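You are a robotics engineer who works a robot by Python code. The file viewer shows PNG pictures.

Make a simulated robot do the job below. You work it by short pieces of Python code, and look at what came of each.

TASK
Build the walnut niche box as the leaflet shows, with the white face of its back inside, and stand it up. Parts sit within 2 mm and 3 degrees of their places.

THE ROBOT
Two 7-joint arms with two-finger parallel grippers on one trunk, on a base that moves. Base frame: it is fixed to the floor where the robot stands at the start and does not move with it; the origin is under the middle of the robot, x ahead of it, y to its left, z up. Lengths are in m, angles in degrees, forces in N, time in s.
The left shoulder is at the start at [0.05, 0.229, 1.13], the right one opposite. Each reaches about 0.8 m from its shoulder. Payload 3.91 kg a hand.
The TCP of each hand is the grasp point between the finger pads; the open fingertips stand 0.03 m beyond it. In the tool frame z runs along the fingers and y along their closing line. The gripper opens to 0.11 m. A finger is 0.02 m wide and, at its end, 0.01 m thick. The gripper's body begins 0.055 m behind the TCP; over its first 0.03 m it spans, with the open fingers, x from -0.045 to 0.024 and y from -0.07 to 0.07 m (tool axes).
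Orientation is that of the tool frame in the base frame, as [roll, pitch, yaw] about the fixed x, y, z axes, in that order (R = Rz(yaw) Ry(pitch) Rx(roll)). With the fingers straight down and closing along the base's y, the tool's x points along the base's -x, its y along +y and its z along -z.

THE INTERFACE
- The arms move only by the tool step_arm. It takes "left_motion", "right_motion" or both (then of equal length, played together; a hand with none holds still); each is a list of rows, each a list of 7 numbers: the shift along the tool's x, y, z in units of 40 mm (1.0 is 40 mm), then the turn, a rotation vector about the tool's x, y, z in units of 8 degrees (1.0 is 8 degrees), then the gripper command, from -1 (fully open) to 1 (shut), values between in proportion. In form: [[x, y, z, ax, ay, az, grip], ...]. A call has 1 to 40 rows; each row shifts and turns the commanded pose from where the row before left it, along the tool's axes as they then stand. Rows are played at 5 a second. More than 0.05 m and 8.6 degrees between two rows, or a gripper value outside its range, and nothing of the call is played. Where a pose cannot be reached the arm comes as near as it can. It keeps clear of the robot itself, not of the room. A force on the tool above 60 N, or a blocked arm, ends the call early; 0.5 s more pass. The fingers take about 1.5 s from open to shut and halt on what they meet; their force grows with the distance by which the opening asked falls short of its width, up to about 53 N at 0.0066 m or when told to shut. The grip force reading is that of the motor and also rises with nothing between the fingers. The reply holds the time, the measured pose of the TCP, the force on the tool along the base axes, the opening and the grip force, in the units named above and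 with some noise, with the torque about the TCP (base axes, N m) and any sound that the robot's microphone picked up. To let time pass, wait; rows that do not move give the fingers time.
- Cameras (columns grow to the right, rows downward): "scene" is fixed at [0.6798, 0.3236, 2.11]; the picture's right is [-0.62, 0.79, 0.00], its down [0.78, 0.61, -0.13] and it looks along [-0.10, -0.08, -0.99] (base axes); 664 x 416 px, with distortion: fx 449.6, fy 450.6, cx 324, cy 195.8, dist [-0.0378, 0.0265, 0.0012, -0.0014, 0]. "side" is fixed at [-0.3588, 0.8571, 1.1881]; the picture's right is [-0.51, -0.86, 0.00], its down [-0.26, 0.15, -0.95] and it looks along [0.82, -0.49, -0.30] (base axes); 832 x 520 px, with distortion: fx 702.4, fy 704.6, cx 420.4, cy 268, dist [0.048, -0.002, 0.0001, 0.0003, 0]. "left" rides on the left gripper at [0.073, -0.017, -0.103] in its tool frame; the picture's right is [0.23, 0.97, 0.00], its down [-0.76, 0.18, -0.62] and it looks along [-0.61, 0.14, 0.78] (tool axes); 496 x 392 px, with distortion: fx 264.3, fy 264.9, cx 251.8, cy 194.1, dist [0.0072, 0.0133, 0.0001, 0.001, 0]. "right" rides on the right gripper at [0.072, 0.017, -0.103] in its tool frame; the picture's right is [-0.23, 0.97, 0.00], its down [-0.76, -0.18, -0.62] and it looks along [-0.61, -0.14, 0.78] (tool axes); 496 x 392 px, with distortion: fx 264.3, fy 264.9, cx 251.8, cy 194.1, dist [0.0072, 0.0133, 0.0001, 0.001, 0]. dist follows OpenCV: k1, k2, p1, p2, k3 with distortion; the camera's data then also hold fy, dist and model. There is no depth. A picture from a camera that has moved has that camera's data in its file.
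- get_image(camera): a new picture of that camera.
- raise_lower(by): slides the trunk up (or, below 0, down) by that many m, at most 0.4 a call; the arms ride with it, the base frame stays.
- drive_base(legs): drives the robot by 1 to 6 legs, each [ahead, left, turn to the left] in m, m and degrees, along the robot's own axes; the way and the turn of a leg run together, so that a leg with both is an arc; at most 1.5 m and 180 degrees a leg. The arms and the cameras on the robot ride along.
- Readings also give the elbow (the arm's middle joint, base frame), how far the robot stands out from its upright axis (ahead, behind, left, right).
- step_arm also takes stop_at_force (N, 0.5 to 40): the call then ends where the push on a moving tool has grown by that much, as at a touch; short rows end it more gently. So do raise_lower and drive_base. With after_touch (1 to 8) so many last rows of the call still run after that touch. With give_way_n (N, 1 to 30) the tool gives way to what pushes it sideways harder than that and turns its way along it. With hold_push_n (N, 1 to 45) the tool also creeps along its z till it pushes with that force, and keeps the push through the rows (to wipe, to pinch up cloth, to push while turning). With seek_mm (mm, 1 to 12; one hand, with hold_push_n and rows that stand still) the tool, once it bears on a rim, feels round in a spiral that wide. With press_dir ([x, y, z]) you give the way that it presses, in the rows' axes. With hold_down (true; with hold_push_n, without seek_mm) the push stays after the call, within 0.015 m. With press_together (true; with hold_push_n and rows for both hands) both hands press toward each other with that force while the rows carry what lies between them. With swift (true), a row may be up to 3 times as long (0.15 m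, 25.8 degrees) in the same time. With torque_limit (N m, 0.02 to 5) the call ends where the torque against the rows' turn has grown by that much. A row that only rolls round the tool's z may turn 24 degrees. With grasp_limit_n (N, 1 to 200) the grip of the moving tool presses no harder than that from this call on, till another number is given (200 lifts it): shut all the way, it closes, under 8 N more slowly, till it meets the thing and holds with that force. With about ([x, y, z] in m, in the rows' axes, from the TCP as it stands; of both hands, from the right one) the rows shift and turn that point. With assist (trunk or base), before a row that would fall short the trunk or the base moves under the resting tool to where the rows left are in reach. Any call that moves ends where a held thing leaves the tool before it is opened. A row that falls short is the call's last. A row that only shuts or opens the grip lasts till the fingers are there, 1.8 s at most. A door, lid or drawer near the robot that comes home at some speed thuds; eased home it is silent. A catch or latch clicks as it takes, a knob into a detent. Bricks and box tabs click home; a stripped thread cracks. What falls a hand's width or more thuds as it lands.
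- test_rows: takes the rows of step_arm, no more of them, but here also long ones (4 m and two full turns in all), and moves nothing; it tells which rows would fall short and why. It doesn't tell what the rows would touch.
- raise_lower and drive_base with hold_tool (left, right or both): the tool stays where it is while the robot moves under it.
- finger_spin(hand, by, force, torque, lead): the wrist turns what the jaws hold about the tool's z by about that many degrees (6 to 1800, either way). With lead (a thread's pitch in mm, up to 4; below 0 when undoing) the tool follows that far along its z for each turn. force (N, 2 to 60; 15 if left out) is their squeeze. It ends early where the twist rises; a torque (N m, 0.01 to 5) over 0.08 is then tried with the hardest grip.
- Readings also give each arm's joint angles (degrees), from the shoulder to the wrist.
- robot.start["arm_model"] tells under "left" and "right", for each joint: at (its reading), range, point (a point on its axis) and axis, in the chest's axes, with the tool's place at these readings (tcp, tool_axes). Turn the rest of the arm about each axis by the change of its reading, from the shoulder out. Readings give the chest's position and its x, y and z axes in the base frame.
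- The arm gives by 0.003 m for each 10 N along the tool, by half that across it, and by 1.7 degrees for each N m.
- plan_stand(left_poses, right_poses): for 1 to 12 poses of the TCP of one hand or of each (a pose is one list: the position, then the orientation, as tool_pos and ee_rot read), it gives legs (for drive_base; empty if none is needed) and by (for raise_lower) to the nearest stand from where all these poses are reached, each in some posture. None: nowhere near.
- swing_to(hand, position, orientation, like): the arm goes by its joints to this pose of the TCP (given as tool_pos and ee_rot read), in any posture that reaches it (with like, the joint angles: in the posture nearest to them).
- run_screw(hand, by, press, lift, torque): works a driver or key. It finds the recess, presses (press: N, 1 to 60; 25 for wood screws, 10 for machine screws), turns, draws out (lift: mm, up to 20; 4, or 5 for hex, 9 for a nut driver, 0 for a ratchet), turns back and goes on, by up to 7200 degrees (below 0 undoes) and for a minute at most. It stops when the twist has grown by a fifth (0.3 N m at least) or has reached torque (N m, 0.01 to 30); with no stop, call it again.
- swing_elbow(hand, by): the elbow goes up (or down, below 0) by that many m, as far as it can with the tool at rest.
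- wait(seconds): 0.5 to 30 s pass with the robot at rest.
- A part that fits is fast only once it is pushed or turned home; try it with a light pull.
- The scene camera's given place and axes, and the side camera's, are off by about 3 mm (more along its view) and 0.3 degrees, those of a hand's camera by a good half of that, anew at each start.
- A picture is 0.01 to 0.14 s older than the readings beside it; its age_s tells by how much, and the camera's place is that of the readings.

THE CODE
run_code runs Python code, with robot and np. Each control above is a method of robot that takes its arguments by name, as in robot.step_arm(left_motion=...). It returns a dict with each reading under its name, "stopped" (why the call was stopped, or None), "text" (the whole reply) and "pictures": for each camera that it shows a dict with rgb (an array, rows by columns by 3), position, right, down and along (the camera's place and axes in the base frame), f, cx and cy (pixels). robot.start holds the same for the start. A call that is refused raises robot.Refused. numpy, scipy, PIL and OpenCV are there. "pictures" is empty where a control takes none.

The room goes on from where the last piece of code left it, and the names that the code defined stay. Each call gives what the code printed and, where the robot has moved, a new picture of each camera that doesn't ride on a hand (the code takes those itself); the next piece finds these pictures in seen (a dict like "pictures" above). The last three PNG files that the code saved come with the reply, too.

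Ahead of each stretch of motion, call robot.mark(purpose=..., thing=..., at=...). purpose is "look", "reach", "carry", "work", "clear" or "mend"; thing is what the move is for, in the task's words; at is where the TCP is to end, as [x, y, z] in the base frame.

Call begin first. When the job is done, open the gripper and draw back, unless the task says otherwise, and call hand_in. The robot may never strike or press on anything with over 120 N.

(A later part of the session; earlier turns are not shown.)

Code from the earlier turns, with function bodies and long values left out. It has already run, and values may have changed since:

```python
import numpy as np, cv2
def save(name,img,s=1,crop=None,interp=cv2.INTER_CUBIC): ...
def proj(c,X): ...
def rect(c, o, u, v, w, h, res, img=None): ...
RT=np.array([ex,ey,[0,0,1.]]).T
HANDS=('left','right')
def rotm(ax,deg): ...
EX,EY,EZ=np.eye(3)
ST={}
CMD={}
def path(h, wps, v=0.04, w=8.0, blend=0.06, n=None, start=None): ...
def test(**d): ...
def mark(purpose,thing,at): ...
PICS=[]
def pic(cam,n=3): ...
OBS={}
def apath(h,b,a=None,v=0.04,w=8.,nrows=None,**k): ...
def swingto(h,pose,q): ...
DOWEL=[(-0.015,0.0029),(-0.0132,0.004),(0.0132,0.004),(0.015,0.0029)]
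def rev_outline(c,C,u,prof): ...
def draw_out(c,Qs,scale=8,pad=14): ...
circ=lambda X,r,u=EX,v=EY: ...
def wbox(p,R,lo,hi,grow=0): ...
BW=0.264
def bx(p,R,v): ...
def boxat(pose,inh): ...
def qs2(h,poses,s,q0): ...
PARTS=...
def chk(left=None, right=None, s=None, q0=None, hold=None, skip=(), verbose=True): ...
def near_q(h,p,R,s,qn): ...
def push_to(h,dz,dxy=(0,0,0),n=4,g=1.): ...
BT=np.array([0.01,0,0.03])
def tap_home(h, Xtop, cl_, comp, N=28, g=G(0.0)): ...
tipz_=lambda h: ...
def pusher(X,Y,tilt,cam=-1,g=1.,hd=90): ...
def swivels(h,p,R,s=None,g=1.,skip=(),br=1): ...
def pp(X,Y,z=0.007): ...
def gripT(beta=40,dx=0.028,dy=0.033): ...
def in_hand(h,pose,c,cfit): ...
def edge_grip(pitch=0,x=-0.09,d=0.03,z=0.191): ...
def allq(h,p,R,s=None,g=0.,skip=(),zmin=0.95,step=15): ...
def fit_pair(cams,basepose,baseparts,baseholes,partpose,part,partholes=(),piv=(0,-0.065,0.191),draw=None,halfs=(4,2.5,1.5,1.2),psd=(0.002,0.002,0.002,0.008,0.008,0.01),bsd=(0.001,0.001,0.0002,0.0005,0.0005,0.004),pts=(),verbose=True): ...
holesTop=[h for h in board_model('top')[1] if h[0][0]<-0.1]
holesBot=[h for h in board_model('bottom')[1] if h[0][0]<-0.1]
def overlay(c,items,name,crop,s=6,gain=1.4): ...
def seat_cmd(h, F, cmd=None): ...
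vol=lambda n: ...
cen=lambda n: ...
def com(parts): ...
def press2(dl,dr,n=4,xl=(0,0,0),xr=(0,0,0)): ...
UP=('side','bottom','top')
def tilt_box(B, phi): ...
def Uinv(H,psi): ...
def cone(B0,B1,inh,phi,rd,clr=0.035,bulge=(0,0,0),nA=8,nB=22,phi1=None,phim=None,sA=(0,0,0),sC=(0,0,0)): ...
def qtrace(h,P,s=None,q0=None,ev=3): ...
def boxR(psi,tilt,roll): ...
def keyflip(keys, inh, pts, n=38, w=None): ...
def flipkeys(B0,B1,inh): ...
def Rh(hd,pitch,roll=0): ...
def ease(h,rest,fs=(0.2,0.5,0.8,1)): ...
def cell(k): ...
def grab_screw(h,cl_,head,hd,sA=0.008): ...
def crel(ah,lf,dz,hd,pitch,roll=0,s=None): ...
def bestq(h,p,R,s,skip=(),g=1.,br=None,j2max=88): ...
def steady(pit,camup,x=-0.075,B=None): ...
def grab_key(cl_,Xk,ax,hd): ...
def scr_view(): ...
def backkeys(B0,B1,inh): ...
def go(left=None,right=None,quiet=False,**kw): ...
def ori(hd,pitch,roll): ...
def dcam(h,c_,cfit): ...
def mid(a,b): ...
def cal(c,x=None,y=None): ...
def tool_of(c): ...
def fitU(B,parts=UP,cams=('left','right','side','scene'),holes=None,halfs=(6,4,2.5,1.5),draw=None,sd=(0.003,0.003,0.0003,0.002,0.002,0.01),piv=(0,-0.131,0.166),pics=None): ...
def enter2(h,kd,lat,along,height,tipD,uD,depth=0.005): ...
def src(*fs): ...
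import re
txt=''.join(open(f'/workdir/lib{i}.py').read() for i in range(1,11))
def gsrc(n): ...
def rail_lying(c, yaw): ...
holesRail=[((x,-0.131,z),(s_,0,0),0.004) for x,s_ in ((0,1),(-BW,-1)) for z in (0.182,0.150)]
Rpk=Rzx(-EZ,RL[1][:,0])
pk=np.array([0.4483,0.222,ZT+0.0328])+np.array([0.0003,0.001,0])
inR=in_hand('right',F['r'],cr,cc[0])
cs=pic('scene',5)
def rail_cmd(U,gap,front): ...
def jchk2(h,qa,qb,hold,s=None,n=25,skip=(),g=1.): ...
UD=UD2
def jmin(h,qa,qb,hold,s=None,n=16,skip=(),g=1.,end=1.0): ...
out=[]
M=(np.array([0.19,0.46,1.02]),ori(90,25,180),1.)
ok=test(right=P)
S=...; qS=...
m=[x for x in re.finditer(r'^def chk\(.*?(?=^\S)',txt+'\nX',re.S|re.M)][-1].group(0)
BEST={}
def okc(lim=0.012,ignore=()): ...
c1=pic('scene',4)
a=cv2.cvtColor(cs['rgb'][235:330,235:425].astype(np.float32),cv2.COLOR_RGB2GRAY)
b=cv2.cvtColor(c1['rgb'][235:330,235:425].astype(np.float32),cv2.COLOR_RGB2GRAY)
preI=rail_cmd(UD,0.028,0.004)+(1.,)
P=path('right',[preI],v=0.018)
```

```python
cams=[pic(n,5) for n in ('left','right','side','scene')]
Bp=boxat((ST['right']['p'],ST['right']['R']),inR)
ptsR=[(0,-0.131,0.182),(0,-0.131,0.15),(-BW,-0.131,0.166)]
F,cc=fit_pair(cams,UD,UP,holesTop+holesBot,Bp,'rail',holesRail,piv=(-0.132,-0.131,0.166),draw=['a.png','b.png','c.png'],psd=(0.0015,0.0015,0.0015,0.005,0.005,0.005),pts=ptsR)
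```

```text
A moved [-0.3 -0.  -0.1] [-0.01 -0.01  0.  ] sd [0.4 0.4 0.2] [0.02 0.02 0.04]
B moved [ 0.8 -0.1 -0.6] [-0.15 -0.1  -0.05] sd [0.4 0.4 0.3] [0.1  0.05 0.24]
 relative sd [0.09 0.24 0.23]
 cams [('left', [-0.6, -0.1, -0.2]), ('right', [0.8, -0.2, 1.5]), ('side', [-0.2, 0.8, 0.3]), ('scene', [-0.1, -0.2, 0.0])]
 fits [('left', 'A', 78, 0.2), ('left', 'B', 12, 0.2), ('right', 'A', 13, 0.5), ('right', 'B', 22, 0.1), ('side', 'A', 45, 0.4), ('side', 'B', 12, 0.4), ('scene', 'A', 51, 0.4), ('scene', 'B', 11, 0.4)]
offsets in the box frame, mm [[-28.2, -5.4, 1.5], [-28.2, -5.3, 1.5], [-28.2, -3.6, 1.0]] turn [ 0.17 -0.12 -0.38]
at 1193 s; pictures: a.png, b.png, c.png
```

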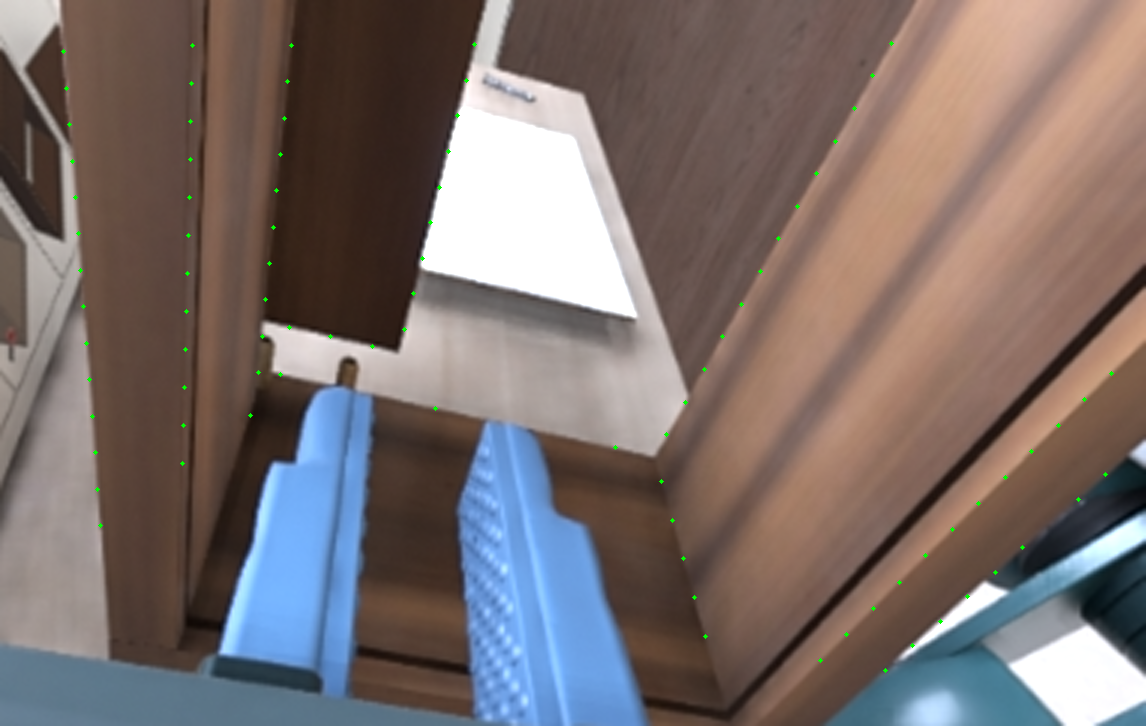

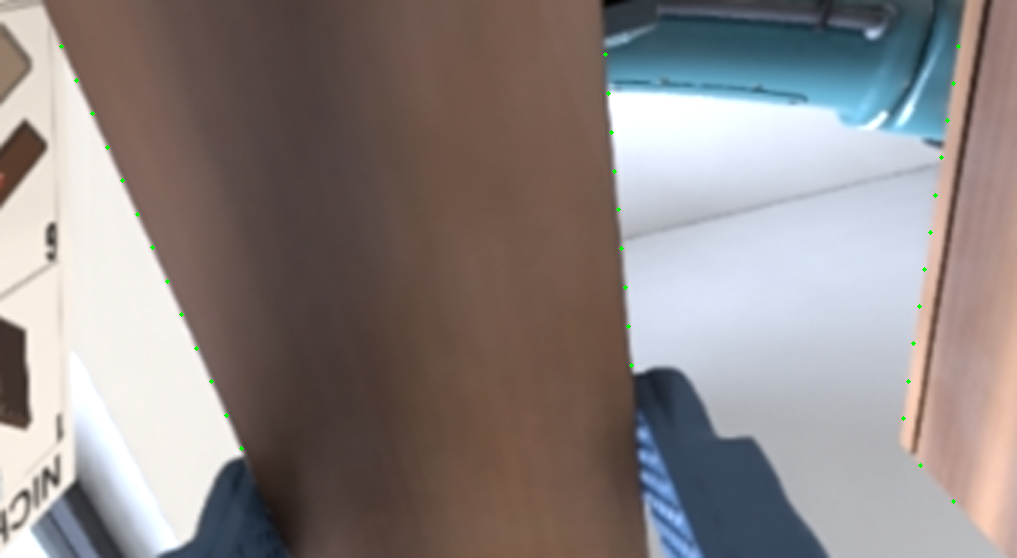

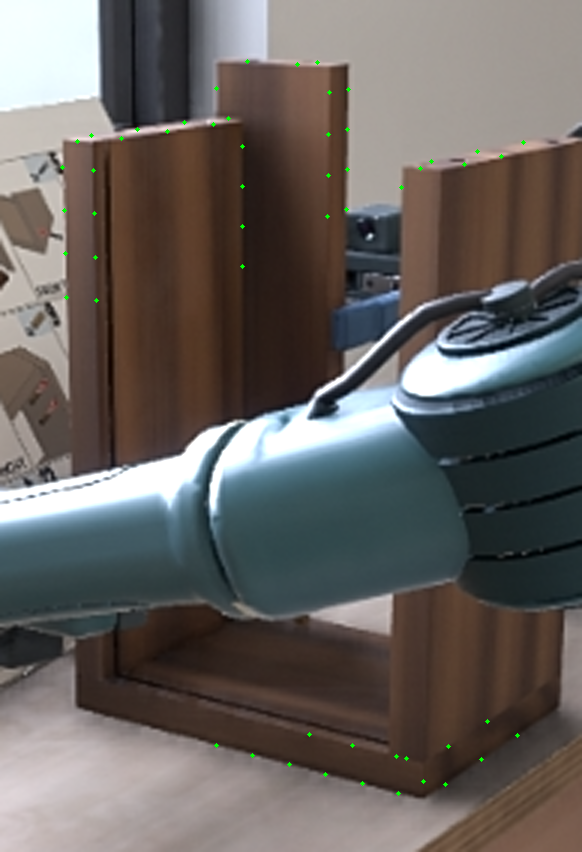

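```python
UD=F['A']; seat=seat_cmd('right',F); upv=-UD[1][:,0]; back=UD[1][:,1]
tgt=(seat[0]+upv*0.0225-back*0.0002,rotm(UD[1][:,2],0.12)@seat[1],1.)
P=path('right',[tgt],n=3); go(right=P+[P[-1]]*2)
cams=[pic(n,5) for n in ('left','right','side','scene')]
inR2=in_hand('right',F['B'],PICS[-7],cc[1]) if False else inR
Bp=(UD[0]+upv*0.0225,UD[1])
F,cc=fit_pair(cams,UD,UP,holesTop+holesBot,Bp,'rail',holesRail,piv=(-0.132,-0.131,0.166),draw=None,psd=(0.001,0.001,0.001,0.005,0.005,0.005),pts=ptsR)
ol=[rev_outline(cc[0],bx(*F['A'],(-0.003,-0.131,z)),EZ,DOWEL)[0] for z in (0.182,0.15)]+[proj(cc[0],circ(bx(*F['B'],(0,-0.131,z)),0.004)) for z in (0.182,0.15)]
save('a.png',draw_out(cc[0],ol,scale=12))
```

```text
t 1193.6 stopped None chest [-0.2395  0.4393  1.1222] head 16.9 {'left_mean force': [-0.02, 0.08, 0.1], 'right_mean force': [-0.25, -0.32, -2.21], "right joints allow a turn about the tool's z of": [170.0, -300.0], 'stops so far': 2}
  right p [0.1903 0.5857 0.9729] z [ 0.003  1.    -0.001] x [ 0.001 -0.001 -1.   ] err mm [-0.1 -1.7 -0.1] deg [-0.4  0.  -0.2]
     F [ 0.7 -0.1 -1.9] M [-0.06  0.03  0.03] w 0.0678 gf 53.0 q [  75.   44. -100.  109.   59.   16.   13.] el [0.151 0.108 1.056]
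A moved [-0.   0.3  0. ] [-0.01  0.01 -0.03] sd [0.4 0.4 0.2] [0.02 0.02 0.04]
B moved [-0.1 -1.5 -1.3] [-0.05  0.07 -0.02] sd [0.4 0.4 0.3] [0.1  0.05 0.24]
 relative sd [0.09 0.24 0.25]
 cams [('left', [-0.6, 0.1, -0.2]), ('right', [0.8, -0.0, 0.8]), ('side', [-0.2, 1.0, 0.2]), ('scene', [-0.1, 0.0, 0.1])]
 fits [('left', 'A', 78, 0.3), ('left', 'B', 10, 0.3), ('right', 'A', 13, 0.4), ('right', 'B', 24, 0.1), ('side', 'A', 46, 0.4), ('side', 'B', 11, 0.5), ('scene', 'A', 50, 0.5), ('scene', 'B', 11, 0.5)]
offsets in the box frame, mm [[-21.2, -1.8, -0.2], [-21.2, -1.8, -0.2], [-21.2, -1.6, 0.1]] turn [-0.01  0.07 -0.04]
at 1194 s; pictures: scene, side, a.png
```

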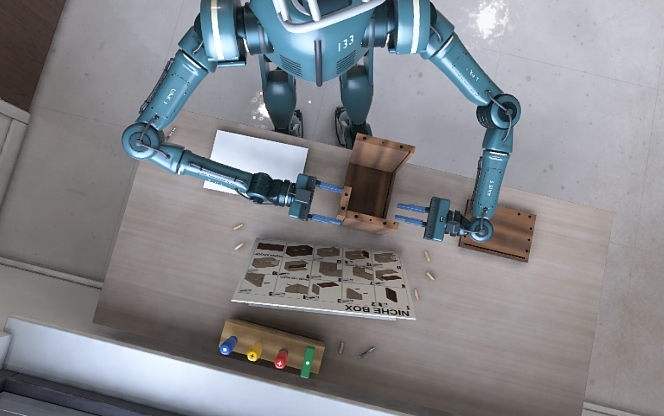

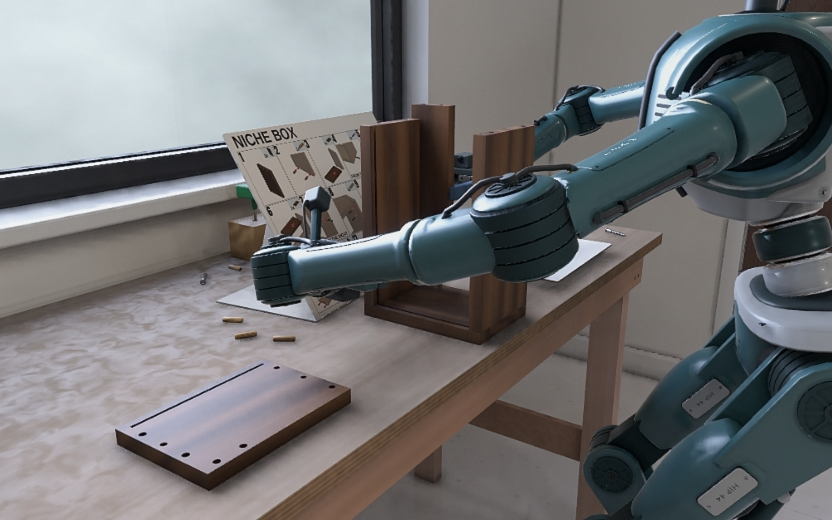

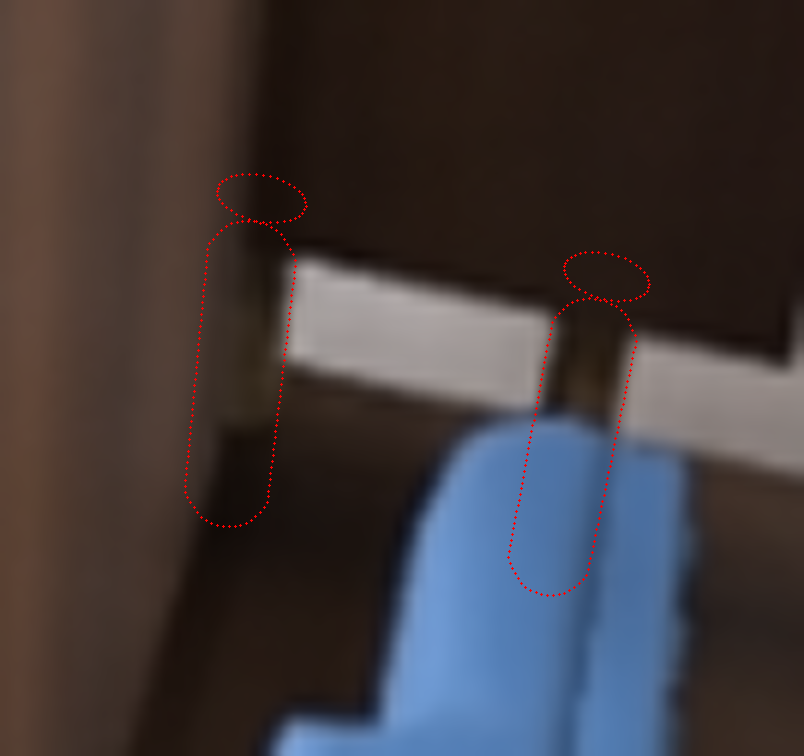

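```python
UD=F['A']; c0=CMD['right']; tgt=(c0[0]+back*0.0018+UD[1][:,2]*0.0001,c0[1],1.)
go(right=[tgt]*4)
cams=[pic(n,5) for n in ('left','right','side','scene')]
F,cc=fit_pair(cams,UD,UP,holesTop+holesBot,(UD[0]+upv*0.0212,UD[1]),'rail',holesRail,piv=(-0.132,-0.131,0.166),draw=None,psd=(0.001,0.001,0.001,0.005,0.005,0.005),pts=ptsR)
```

```text
t 1194.7 stopped None chest [-0.2395  0.4392  1.1222] head 16.9 {'left_mean force': [0.38, -0.17, -0.09], 'right_mean force': [0.64, -1.57, -1.98], "right joints allow a turn about the tool's z of": [170.0, -300.0], 'stops so far': 2}
  right p [0.1906 0.5877 0.9716] z [-0.  1. -0.] x [-0. -0. -1.] err mm [ 0.1 -1.5 -1.4] deg [-0.3  0.1  0. ]
     F [ 0.1 -1.6 -1.6] M [-0.39 -0.01 -0.06] w 0.0678 gf 52.9 q [  76.   43. -101.  109.   58.   16.   14.] el [0.15  0.11  1.059]
A moved [ 0.1  0.1 -0. ] [-0.01 -0.    0.1 ] sd [0.4 0.4 0.2] [0.02 0.02 0.04]
B moved [ 0.1 -0.2 -0.3] [0.05 0.1  0.16] sd [0.4 0.4 0.3] [0.1  0.05 0.24]
 relative sd [0.09 0.24 0.24]
 cams [('left', [-0.6, -0.0, -0.3]), ('right', [0.7, -0.4, 0.7]), ('side', [-0.2, 0.9, 0.2]), ('scene', [-0.1, -0.1, -0.1])]
 fits [('left', 'A', 78, 0.3), ('left', 'B', 10, 0.2), ('right', 'A', 12, 0.6), ('right', 'B', 21, 0.2), ('side', 'A', 46, 0.4), ('side', 'B', 12, 0.4), ('scene', 'A', 52, 0.5), ('scene', 'B', 11, 0.5)]
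offsets in the box frame, mm [[-20.9, -0.1, -0.2], [-20.9, -0.2, -0.2], [-20.9, -0.4, 0.3]] turn [-0.06  0.1   0.06]
at 1195 s; pictures: scene, side
```

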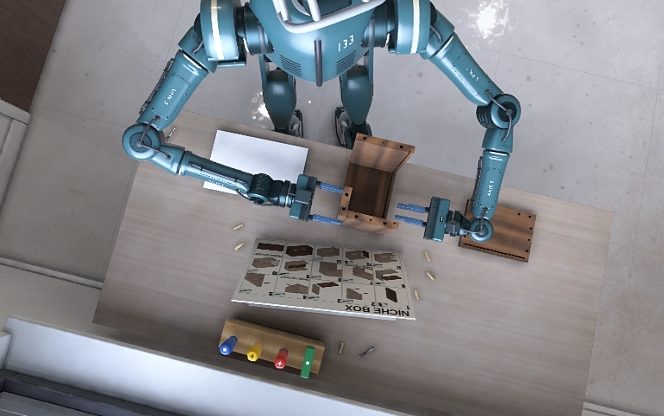

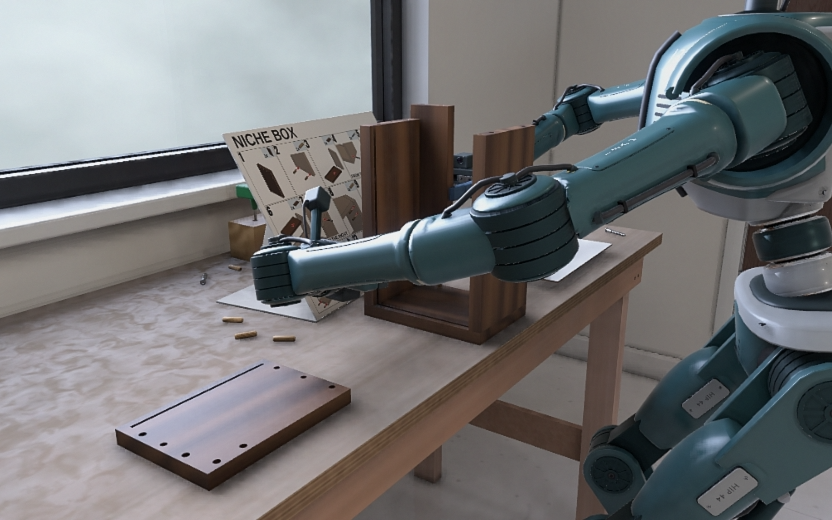

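```python
UD=F['A']; z0=0.9722; mark('work','front rail',CMD['right'][0]-EZ*0.021)
push_to('right',0.009,n=5)
def railfit(gap):
    global F,cc,cams
    cams=[pic(n,4) for n in ('left','right','side','scene')]
    F,cc=fit_pair(cams,UD,UP,holesTop+holesBot,(UD[0]+upv*gap,UD[1]),'rail',holesRail,piv=(-0.132,-0.131,0.166),draw=None,psd=(0.001,0.001,0.002,0.005,0.005,0.005),pts=ptsR,verbose=False)
railfit(0.0209-(z0-ST['right']['p'][2]))
```

```text
F [ 1.  -2.4  2.7] p [0.1917 0.587  0.966 ] M [-0.29 -0.08 -0.07] w 0.0678 cmd [0.1905 0.5892 0.964 ] None {}
offsets in the box frame, mm [[-15.5, -0.7, 0.3], [-15.4, -0.6, 0.3], [-15.4, -0.0, -0.7]] turn [ 0.11 -0.22 -0.14]
at 1196 s; pictures: scene, side
```

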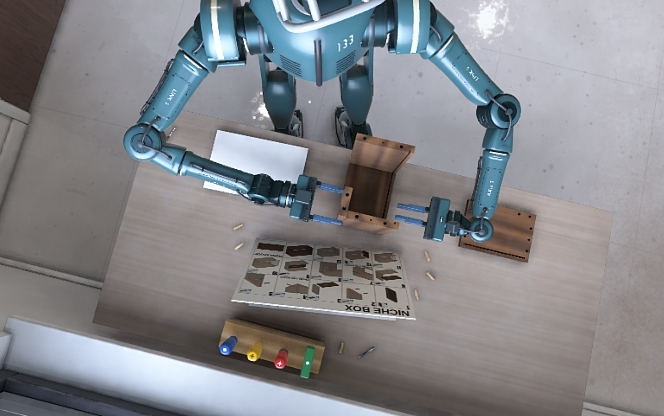

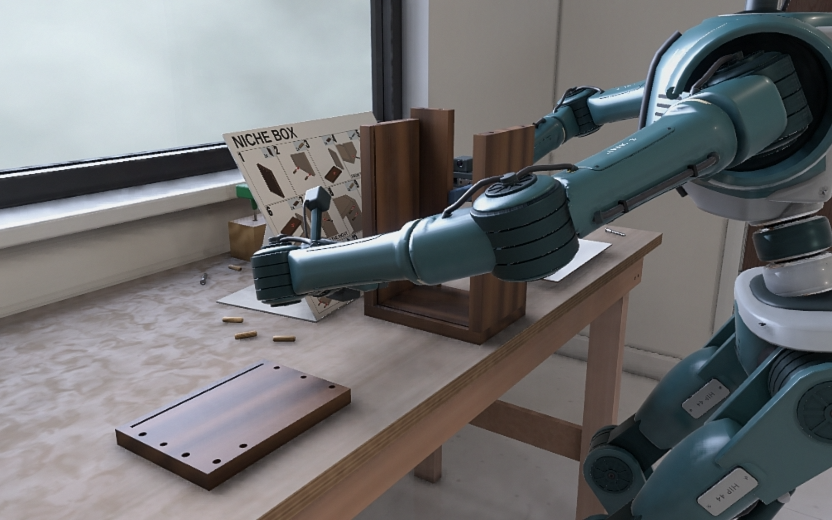

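```python
print(BT)
OBS['railU']=wbox(*F['B'],*PARTS['rail'])
topR=bx(*F['B'],(-BW,-0.131,0.166)); print(topR)
for hd,pt in ((-90,50),(-75,55),(-75,70),(-60,70),(-60,85)):
    RLp=ori(hd,pt,0); pre=(topR+EZ*0.008-RLp@BT,RLp,1.)
    PL=apath('left',pre,outa=(0,0.02,0.2),inb=(0,0.08,0.07),f0=0.1,f1=0.9)
    print(hd,pt); chk(left=PL)
```

```text
[0.01 0.   0.03]
[0.1912 0.6132 1.0976]
-90 50
  left n 10 err 0.0000 margin 24 jump 7 j2max 53 q [104.  36. -85.  84. -46.  81. -55.] el [-0.06  0.9   1.19]
  right n 10 err 0.0000 margin 36 jump 1 j2max 43 q [  74.   43. -100.  108.   57.   16.   14.] el [0.15 0.11 1.05]
   {'l-arm': (0.087, ('wrist', 'sideL', 0)), 'l-hand': (0.053, ('hand', 'U2', 9)), 'l-finger': (0.006, ('finger', 'railU', 9)), 'r-arm': (0.093, ('wrist', 'foot', 0)), 'r-hand': (0.049, ('hand', 'back', 0)), 'r-finger': (-0.006, ('finger', 'railU', 0)), 'l-r': (0.119, ('finger', 'finger', 9))}
-75 55
  left n 11 err 0.0000 margin 24 jump 9 j2max 54 q [108.  39. -87.  93. -54.  75. -36.] el [-0.08  0.91  1.2 ]
  right n 11 err 0.0000 margin 36 jump 1 j2max 43 q [  74.   43. -100.  108.   57.   16.   14.] el [0.15 0.11 1.05]
   {'l-arm': (0.086, ('wrist', 'sideL', 0)), 'l-hand': (0.064, ('hand', 'U2', 10)), 'l-finger': (0.004, ('finger', 'railU', 10)), 'r-arm': (0.093, ('wrist', 'foot', 0)), 'r-hand': (0.049, ('hand', 'back', 0)), 'r-finger': (-0.006, ('finger', 'railU', 0)), 'l-r': (0.12, ('finger', 'finger', 10))}
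-75 70
  left n 12 err 0.0000 margin 24 jump 9 j2max 54 q [115.  30. -91.  88. -58.  85. -32.] el [-0.06  0.88  1.24]
  right n 12 err 0.0000 margin 36 jump 1 j2max 43 q [  74.   43. -100.  108.   57.   16.   14.] el [0.15 0.11 1.05]
   {'l-arm': (0.086, ('wrist', 'sideL', 0)), 'l-hand': (0.077, ('hand', 'U2', 4)), 'l-finger': (0.007, ('finger', 'railU', 11)), 'r-arm': (0.093, ('wrist', 'foot', 0)), 'r-hand': (0.049, ('hand', 'back', 0)), 'r-finger': (-0.006, ('finger', 'railU', 0)), 'l-r': (0.124, ('finger', 'hand', 11))}
-60 70
  left n 12 err 0.0000 margin 24 jump 11 j2max 55 q [117.  32. -92.  93. -62.  81. -14.] el [-0.07  0.88  1.25]
  right n 12 err 0.0000 margin 36 jump 1 j2max 43 q [  74.   43. -100.  108.   57.   16.   14.] el [0.15 0.11 1.05]
   {'l-arm': (0.087, ('wrist', 'sideL', 0)), 'l-hand': (0.079, ('hand', 'U2', 4)), 'l-finger': (0.003, ('finger', 'railU', 11)), 'r-arm': (0.093, ('wrist', 'foot', 0)), 'r-hand': (0.049, ('hand', 'back', 0)), 'r-finger': (-0.006, ('finger', 'railU', 0)), 'l-r': (0.122, ('finger', 'hand', 11))}
-60 85
  left n 14 err 0.0000 margin 21 jump 10 j2max 54 q [122.  21. -99.  84. -59.  92. -15.] el [-0.05  0.84  1.28]
  right n 14 err 0.0000 margin 36 jump 1 j2max 43 q [  74.   43. -100.  108.   57.   16.   14.] el [0.15 0.11 1.05]
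   {'l-arm': (0.087, ('wrist', 'sideL', 0)), 'l-hand': (0.073, ('hand', 'U2', 4)), 'l-finger': (0.007, ('finger', 'railU', 13)), 'r-arm': (0.093, ('wrist', 'foot', 0)), 'r-hand': (0.049, ('hand', 'back', 0)), 'r-finger': (-0.006, ('finger', 'railU', 0)), 'l-r': (0.122, ('finger', 'hand', 13))}
at 1196 s; pictures: none, as the robot has not moved
```

```python
RLp=ori(-80,60,0); pre=(topR+EZ*0.004-RLp@BT,RLp,1.)
PL=apath('left',pre,outa=(0,0.02,0.2),inb=(0,0.07,0.08),f0=0.1,f1=0.85); PL+=[PL[-1]]*2
c0=CMD['right']; PR=[(c0[0]-EZ*0.015*min(1,f_*1.6),c0[1],1.) for f_ in np.linspace(0,1,len(PL)+1)[1:]]
chk(left=PL)
if okc(0.0,ignore=('r-finger',)) and test(left=PL):
    mark('work','front rail',pre[0]); r=go(left=PL,right=PR); print(np.array(r['right_mean force'])@RT)
    railfit(0.012)
```

```text
left n 13 err 0.0000 margin 24 jump 8 j2max 54 q [110.  35. -88.  89. -54.  80. -40.] el [-0.07  0.9   1.21]
  right n 13 err 0.0000 margin 36 jump 1 j2max 43 q [  74.   43. -100.  108.   57.   16.   14.] el [0.15 0.11 1.05]
   {'l-arm': (0.087, ('wrist', 'sideL', 0)), 'l-hand': (0.066, ('hand', 'U2', 10)), 'l-finger': (0.004, ('finger', 'railU', 12)), 'r-arm': (0.093, ('wrist', 'foot', 0)), 'r-hand': (0.049, ('hand', 'back', 0)), 'r-finger': (-0.006, ('finger', 'railU', 0)), 'l-r': (0.118, ('finger', 'finger', 12))}
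test(13 rows): every row is in reach
t 1199.5 stopped None chest [-0.2424  0.4389  1.1233] head 16.9 {'left_mean force': [-0.17, -0.02, -0.2], 'right_mean force': [3.15, -4.29, 19.86], "left joints allow a turn about the tool's z of": [140.0, -240.0], "right joints allow a turn about the tool's z of": [170.0, -290.0], 'stops so far': 2}
  left p [0.188  0.6376 1.1237] z [ 0.089 -0.494 -0.865] x [ 0.151 -0.852  0.502] err mm [0.9 1.1 1.1] deg [-0.1 -0.1  0.1]
     F [ 0.4 -0.2 -0.1] M [ 0.   -0.01  0.02] w 0.0001 gf 40.8 q [110.  35. -88.  89. -54.  80. -40.] el [-0.066  0.902  1.21 ]
  right p [0.1919 0.5887 0.9616] z [-0.002  1.     0.031] x [ 0.004  0.031 -1.   ] err mm [ 1.4 -0.4 12.6] deg [ 1.5 -0.2  0.1]
     F [ 0.6 -5.3 20.1] M [ 0.16  0.06 -0.1 ] w 0.0678 gf 52.8 q [  73.   42. -101.  107.   57.   19.   13.] el [0.152 0.117 1.053]
[ 1.0535 -5.217  19.86  ]
offsets in the box frame, mm [[-11.7, 1.1, -0.2], [-11.6, 1.1, -0.2], [-11.6, 0.6, -1.0]] turn [-0.02 -0.17  0.11]
at 1200 s; pictures: scene, side
```

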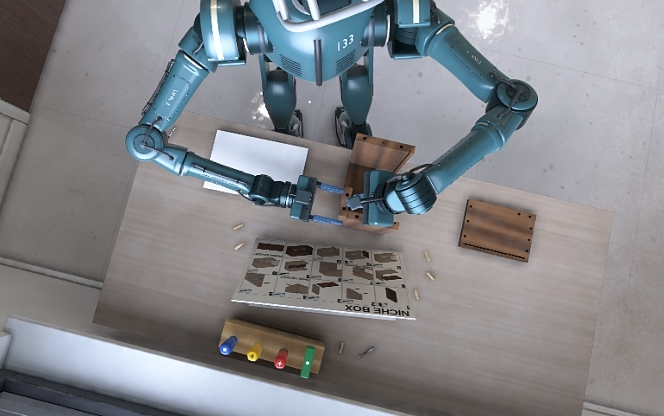

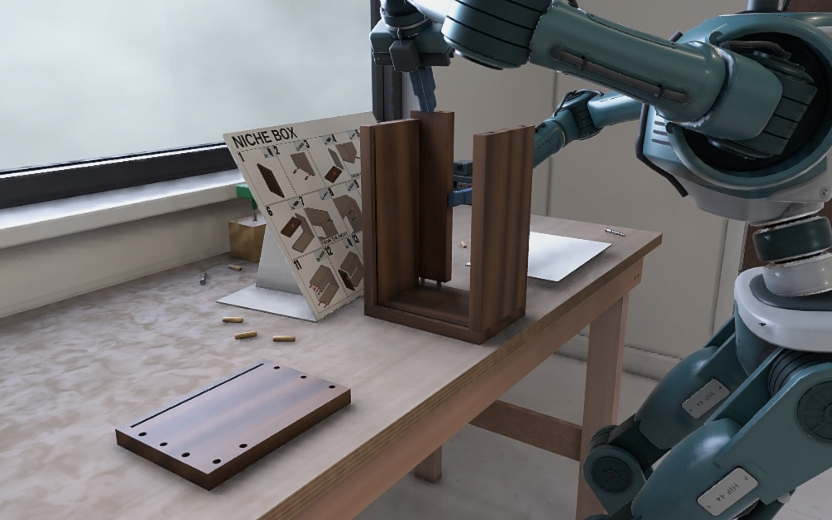

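```python
BL_=np.array([-0.01,0,0.03]); topR=bx(*F['B'],(-BW,-0.131,0.166)); print(topR, ST['left']['p']+ST['left']['R']@BL_)
c0=CMD['left']; pL=topR+[0,0.0005,0]-RLp@BL_-np.array([0.0005,0.0005,0.0005])
PL=[(c0[0]*0.7+0.3*pL+EZ*0.005,RLp,1.),(pL+EZ*0.004,RLp,1.),(pL+EZ*0.001,RLp,1.),(pL-EZ*0.003,RLp,1.),(pL-EZ*0.008,RLp,1.),(pL-EZ*0.013,RLp,1.)]
c1=CMD['right']; PR=[(c1[0]+f_*np.array([0,-0.0012,-0.006]),c1[1],1.) for f_ in (0,0,0.1,0.4,0.7,1)]
r=go(left=PL+[PL[-1]]*2,right=PR+[PR[-1]]*2); print([np.array(r[h+'_mean force'])@RT for h in HANDS])
railfit(0.008)
```

```text
[0.191  0.6132 1.0938] [0.1891 0.6313 1.0927]
t 1201.2 stopped None chest [-0.2411  0.4377  1.1235] head 16.9 {'left_mean force': [1.14, -0.18, 14.71], 'right_mean force': [3.12, -1.47, 22.99], "left joints allow a turn about the tool's z of": [140.0, -240.0], "right joints allow a turn about the tool's z of": [170.0, -290.0], 'stops so far': 2}
  left p [0.1898 0.619  1.1203] z [ 0.1   -0.501 -0.86 ] x [ 0.145 -0.847  0.511] err mm [ 0.4 -0.5  9. ] deg [-0.6 -0.8  0.1]
     F [ 1.  -0.4 15.2] M [-0.11 -0.06  0.  ] w 0.0001 gf 40.7 q [109.  33. -88.  89. -55.  78. -39.] el [-0.06   0.892  1.215]
  right p [0.19   0.5887 0.958 ] z [-0.001  0.999  0.038] x [ 0.005  0.038 -0.999] err mm [-0.5  0.8 15. ] deg [ 1.9 -0.2  0. ]
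     F [ 2.9 -2.2 23.6] M [ 0.13  0.12 -0.13] w 0.0678 gf 53.0 q [  73.   42. -101.  106.   57.   20.   13.] el [0.151 0.119 1.047]
[array([ 0.9586, -0.6428, 14.71  ]), array([ 2.2124, -2.6459, 22.99  ])]
offsets in the box frame, mm [[-7.7, -1.3, 0.7], [-7.5, -1.2, 0.7], [-7.6, -0.3, -0.9]] turn [ 0.15 -0.35 -0.21]
at 1201 s; pictures: scene, side
```

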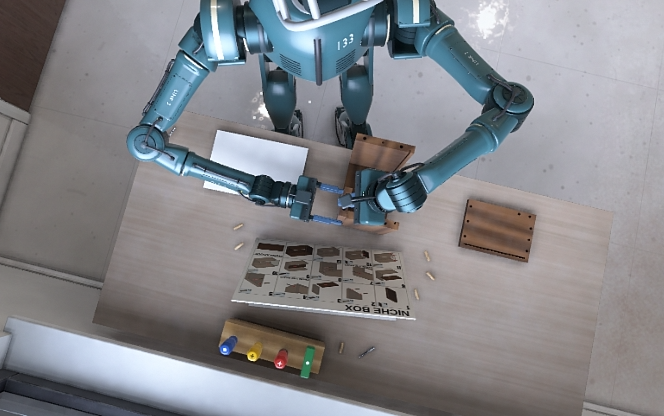

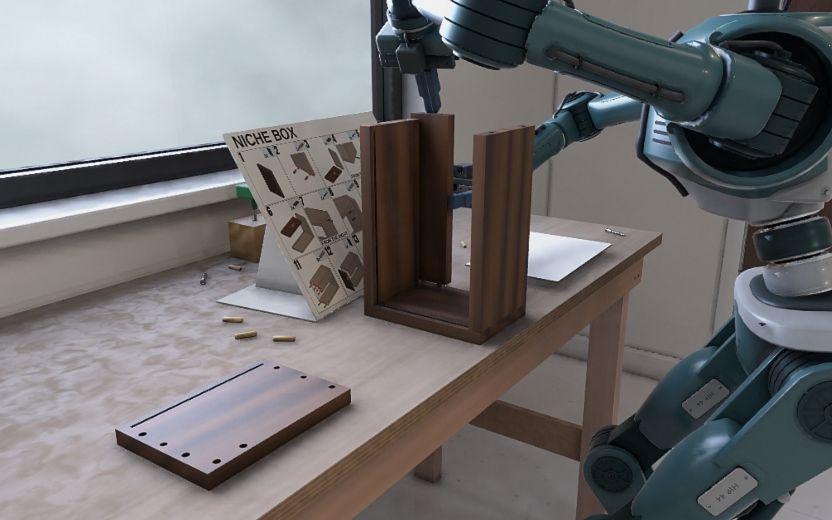

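```python
press2(0.016,0.008,n=5,xl=(0,0.0005,0),xr=(0.0005,-0.0003,0)); railfit(0.003)
```

```text
left F [ 1.9 -1.9 34.1] p [0.1904 0.6193 1.1149] err [ 1.  -0.7 19.6] rot [-1.1 -1.7  0.3] M [-0.27 -0.11  0.03] w 0.0001
right F [ 1.7 -1.6 25.6] p [0.1913 0.5882 0.9538] err [ 0.3  0.6 18.8] rot [ 2.2 -0.2  0.1] M [ 0.26  0.23 -0.15] w 0.0678
None {'stops so far': 2}
offsets in the box frame, mm [[-2.9, 0.2, -0.1], [-2.7, 0.3, -0.1], [-2.8, 0.1, -1.2]] turn [ 0.24 -0.23  0.04]
at 1203 s; pictures: scene, side
```

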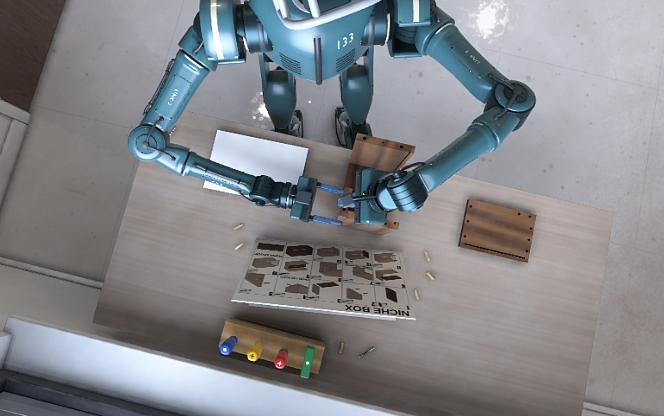

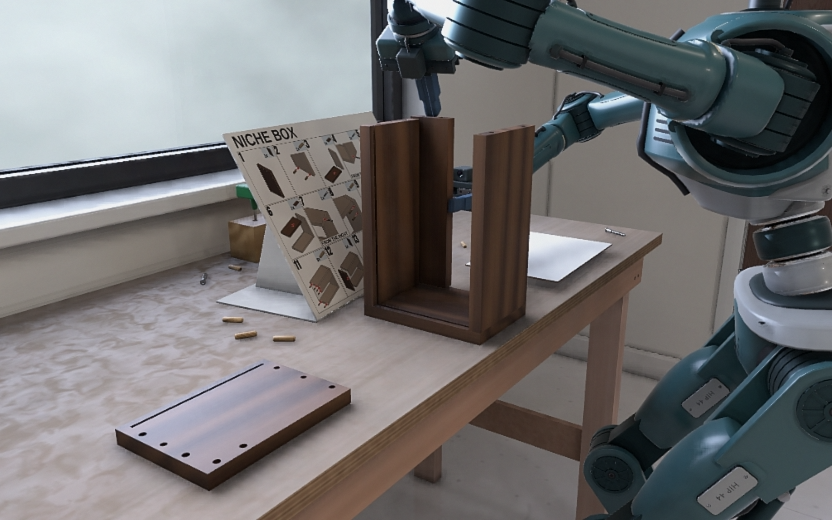

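```python
press2(0.012,0.0075,n=4,xl=(0.0003,0,0),xr=(0.0003,-0.0003,0)); railfit(0.0005)
c=cams[2]; uv=proj(cc[2],bx(*UD,(0,-0.131,0.15))).astype(int); uv2=proj(cc[2],bx(*UD,(-BW,-0.122,0.19))).astype(int)
save('a.png',np.hstack([cv2.resize(np.clip(c['rgb'][u[1]-25:u[1]+25,u[0]-35:u[0]+35]*g_,0,255),None,fx=10,fy=10,interpolation=cv2.INTER_CUBIC) for u,g_ in ((uv,3),(uv2,1.5))]))
save('b.png',cv2.resize(cams[0]['rgb']*1.2,None,fx=2,fy=2,interpolation=cv2.INTER_CUBIC).clip(0,255))
```

```text
left F [ 2.6 -1.2 47.6] p [0.1905 0.619  1.1123] err [ 0.8 -0.9 29. ] rot [-1.8 -2.4  0.4] M [-0.37 -0.09 -0.01] w 0.0001
right F [ 3.8  0.3 31.5] p [0.1911 0.5875 0.9499] err [-0.2  0.2 22.4] rot [ 2.9 -0.2  0. ] M [0.42 0.36 0.09] w 0.0678
None {'stops so far': 2}
offsets in the box frame, mm [[1.1, 0.5, 0.1], [1.3, 0.5, 0.1], [1.2, -0.2, -0.9]] turn [-0.02 -0.21  0.15]
at 1204 s; pictures: scene, side, a.png, b.png
```

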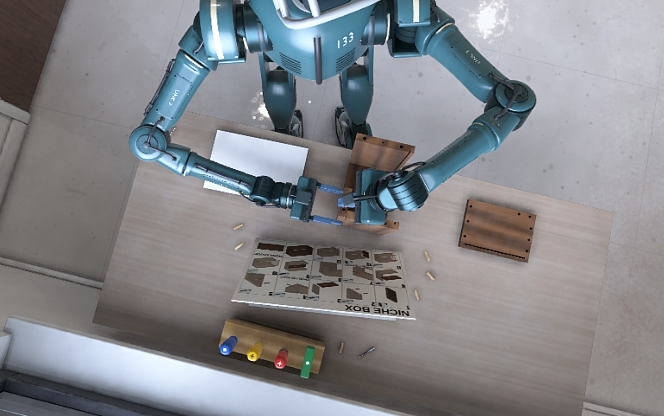

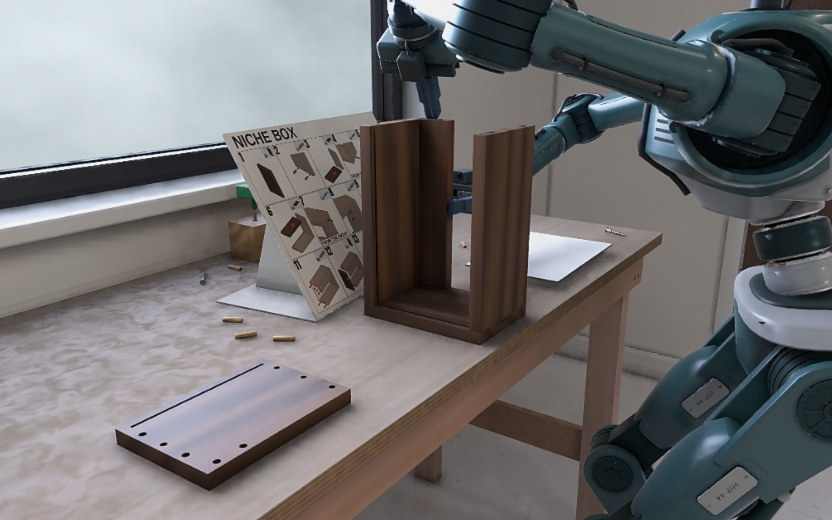

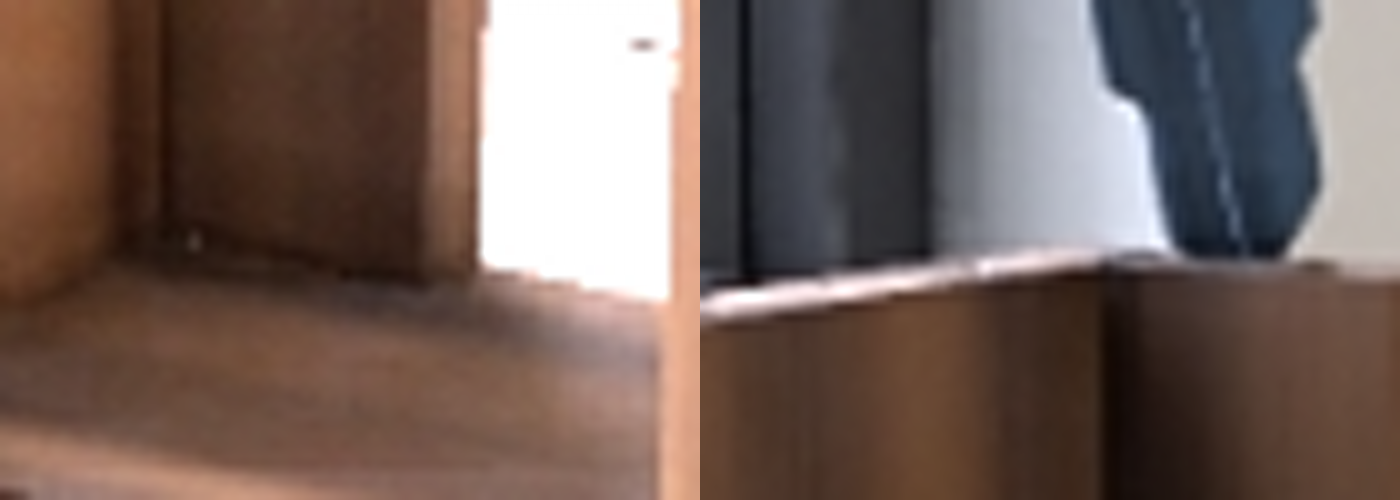

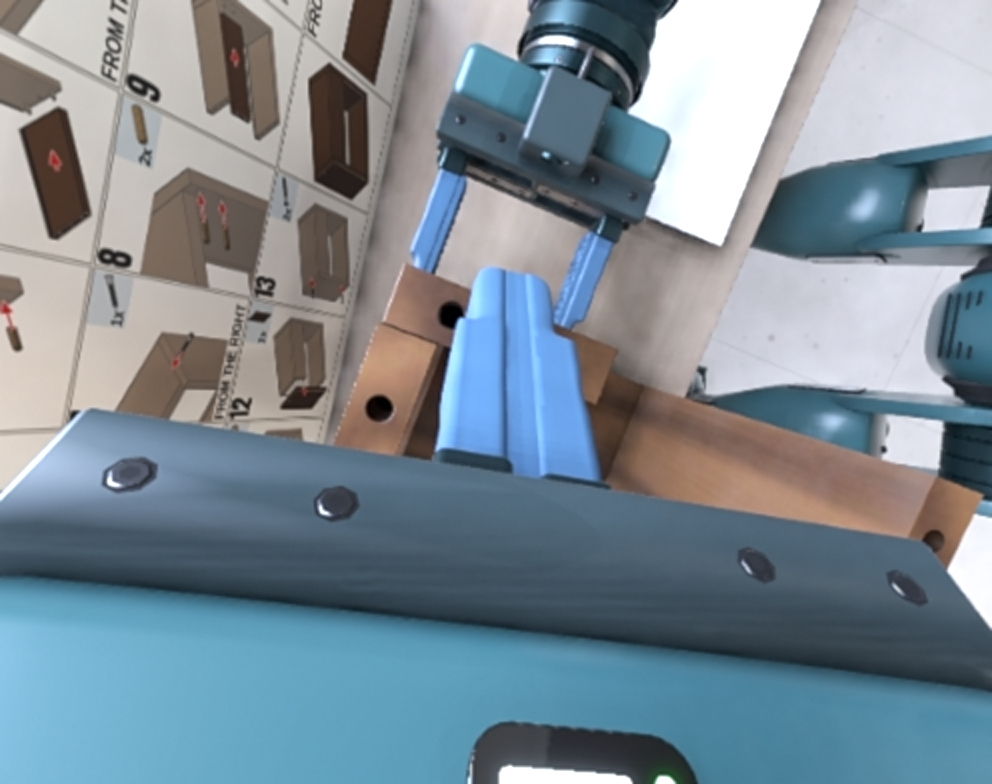

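```python
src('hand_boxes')
L=[]
Xb=np.array([0.12,0.34,0.807])
for c in PICS:
    v=c['position']-Xb; D=np.linalg.norm(v); el=np.degrees(np.arcsin(v[2]/D))
    if el<30 and -v@c['along']/D>0.65:
        uv=proj(c,Xb)
        if 0<uv[0]<c['rgb'].shape[1] and 0<uv[1]<(235 if c['name'] in HANDS else 600): L.append((round(float(el),0),round(float(D),2),c['id'],c['name'],c['position'].round(2).tolist()))
L.sort(); 
seen_=set()
for l in L:
    k=(l[3],tuple(l[4]))
    if k not in seen_: seen_.add(k); print(l)
```

```text
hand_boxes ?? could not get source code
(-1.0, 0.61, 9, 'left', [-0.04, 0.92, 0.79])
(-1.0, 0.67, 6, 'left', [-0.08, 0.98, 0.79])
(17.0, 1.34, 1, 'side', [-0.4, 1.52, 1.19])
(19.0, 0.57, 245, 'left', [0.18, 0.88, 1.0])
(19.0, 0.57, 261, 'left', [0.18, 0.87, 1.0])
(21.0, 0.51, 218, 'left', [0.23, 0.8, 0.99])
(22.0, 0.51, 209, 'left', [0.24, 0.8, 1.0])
at 1204 s; pictures: none, as the robot has not moved
```

```python
gsrc('hand_boxes')
c=PICS[9]; ims=[]
for i in (9,6):
    c=cal(PICS[i]); im=rect(c,np.array([0.26,0.481,0.85]),-EX,-EZ,0.3,0.08,0.0002); im=np.clip(im*1.5,0,255).astype(np.uint8).copy()
    for x in np.arange(0.0,0.25,0.02): q_=int((0.26-x)/0.0002); cv2.line(im,(q_,0),(q_,15),(255,0,0),1); cv2.putText(im,'%.2f'%x,(q_-15,30),0,0.4,(255,0,0),1)
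    for z in (0.80,0.81,0.82): r_=int((0.85-z)/0.0002); cv2.line(im,(0,r_),(30,r_),(255,0,0),1)
    ims.append(im)
save('a.png',np.vstack(ims))
c=cal(PICS[245]); save('b.png',np.clip(rect(c,np.array([0.26,0.481,0.85]),-EX,-EZ,0.3,0.08,0.0002)*1.2,0,255))
c=cal(PICS[1]); save('c.png',np.clip(rect(c,np.array([0.26,0.481,0.85]),-EX,-EZ,0.3,0.08,0.0002)*1.5,0,255))
```

```text
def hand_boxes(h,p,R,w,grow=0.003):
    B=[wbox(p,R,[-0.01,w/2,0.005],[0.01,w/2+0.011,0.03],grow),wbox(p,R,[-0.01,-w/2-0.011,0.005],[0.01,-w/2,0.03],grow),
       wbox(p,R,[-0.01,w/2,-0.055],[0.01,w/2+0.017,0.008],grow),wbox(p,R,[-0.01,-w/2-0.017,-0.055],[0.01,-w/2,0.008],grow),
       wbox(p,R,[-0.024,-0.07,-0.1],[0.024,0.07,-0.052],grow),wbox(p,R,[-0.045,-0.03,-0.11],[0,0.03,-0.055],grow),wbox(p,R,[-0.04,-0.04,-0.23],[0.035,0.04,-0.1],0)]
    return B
at 1204 s; pictures: a.png, b.png, c.png
```

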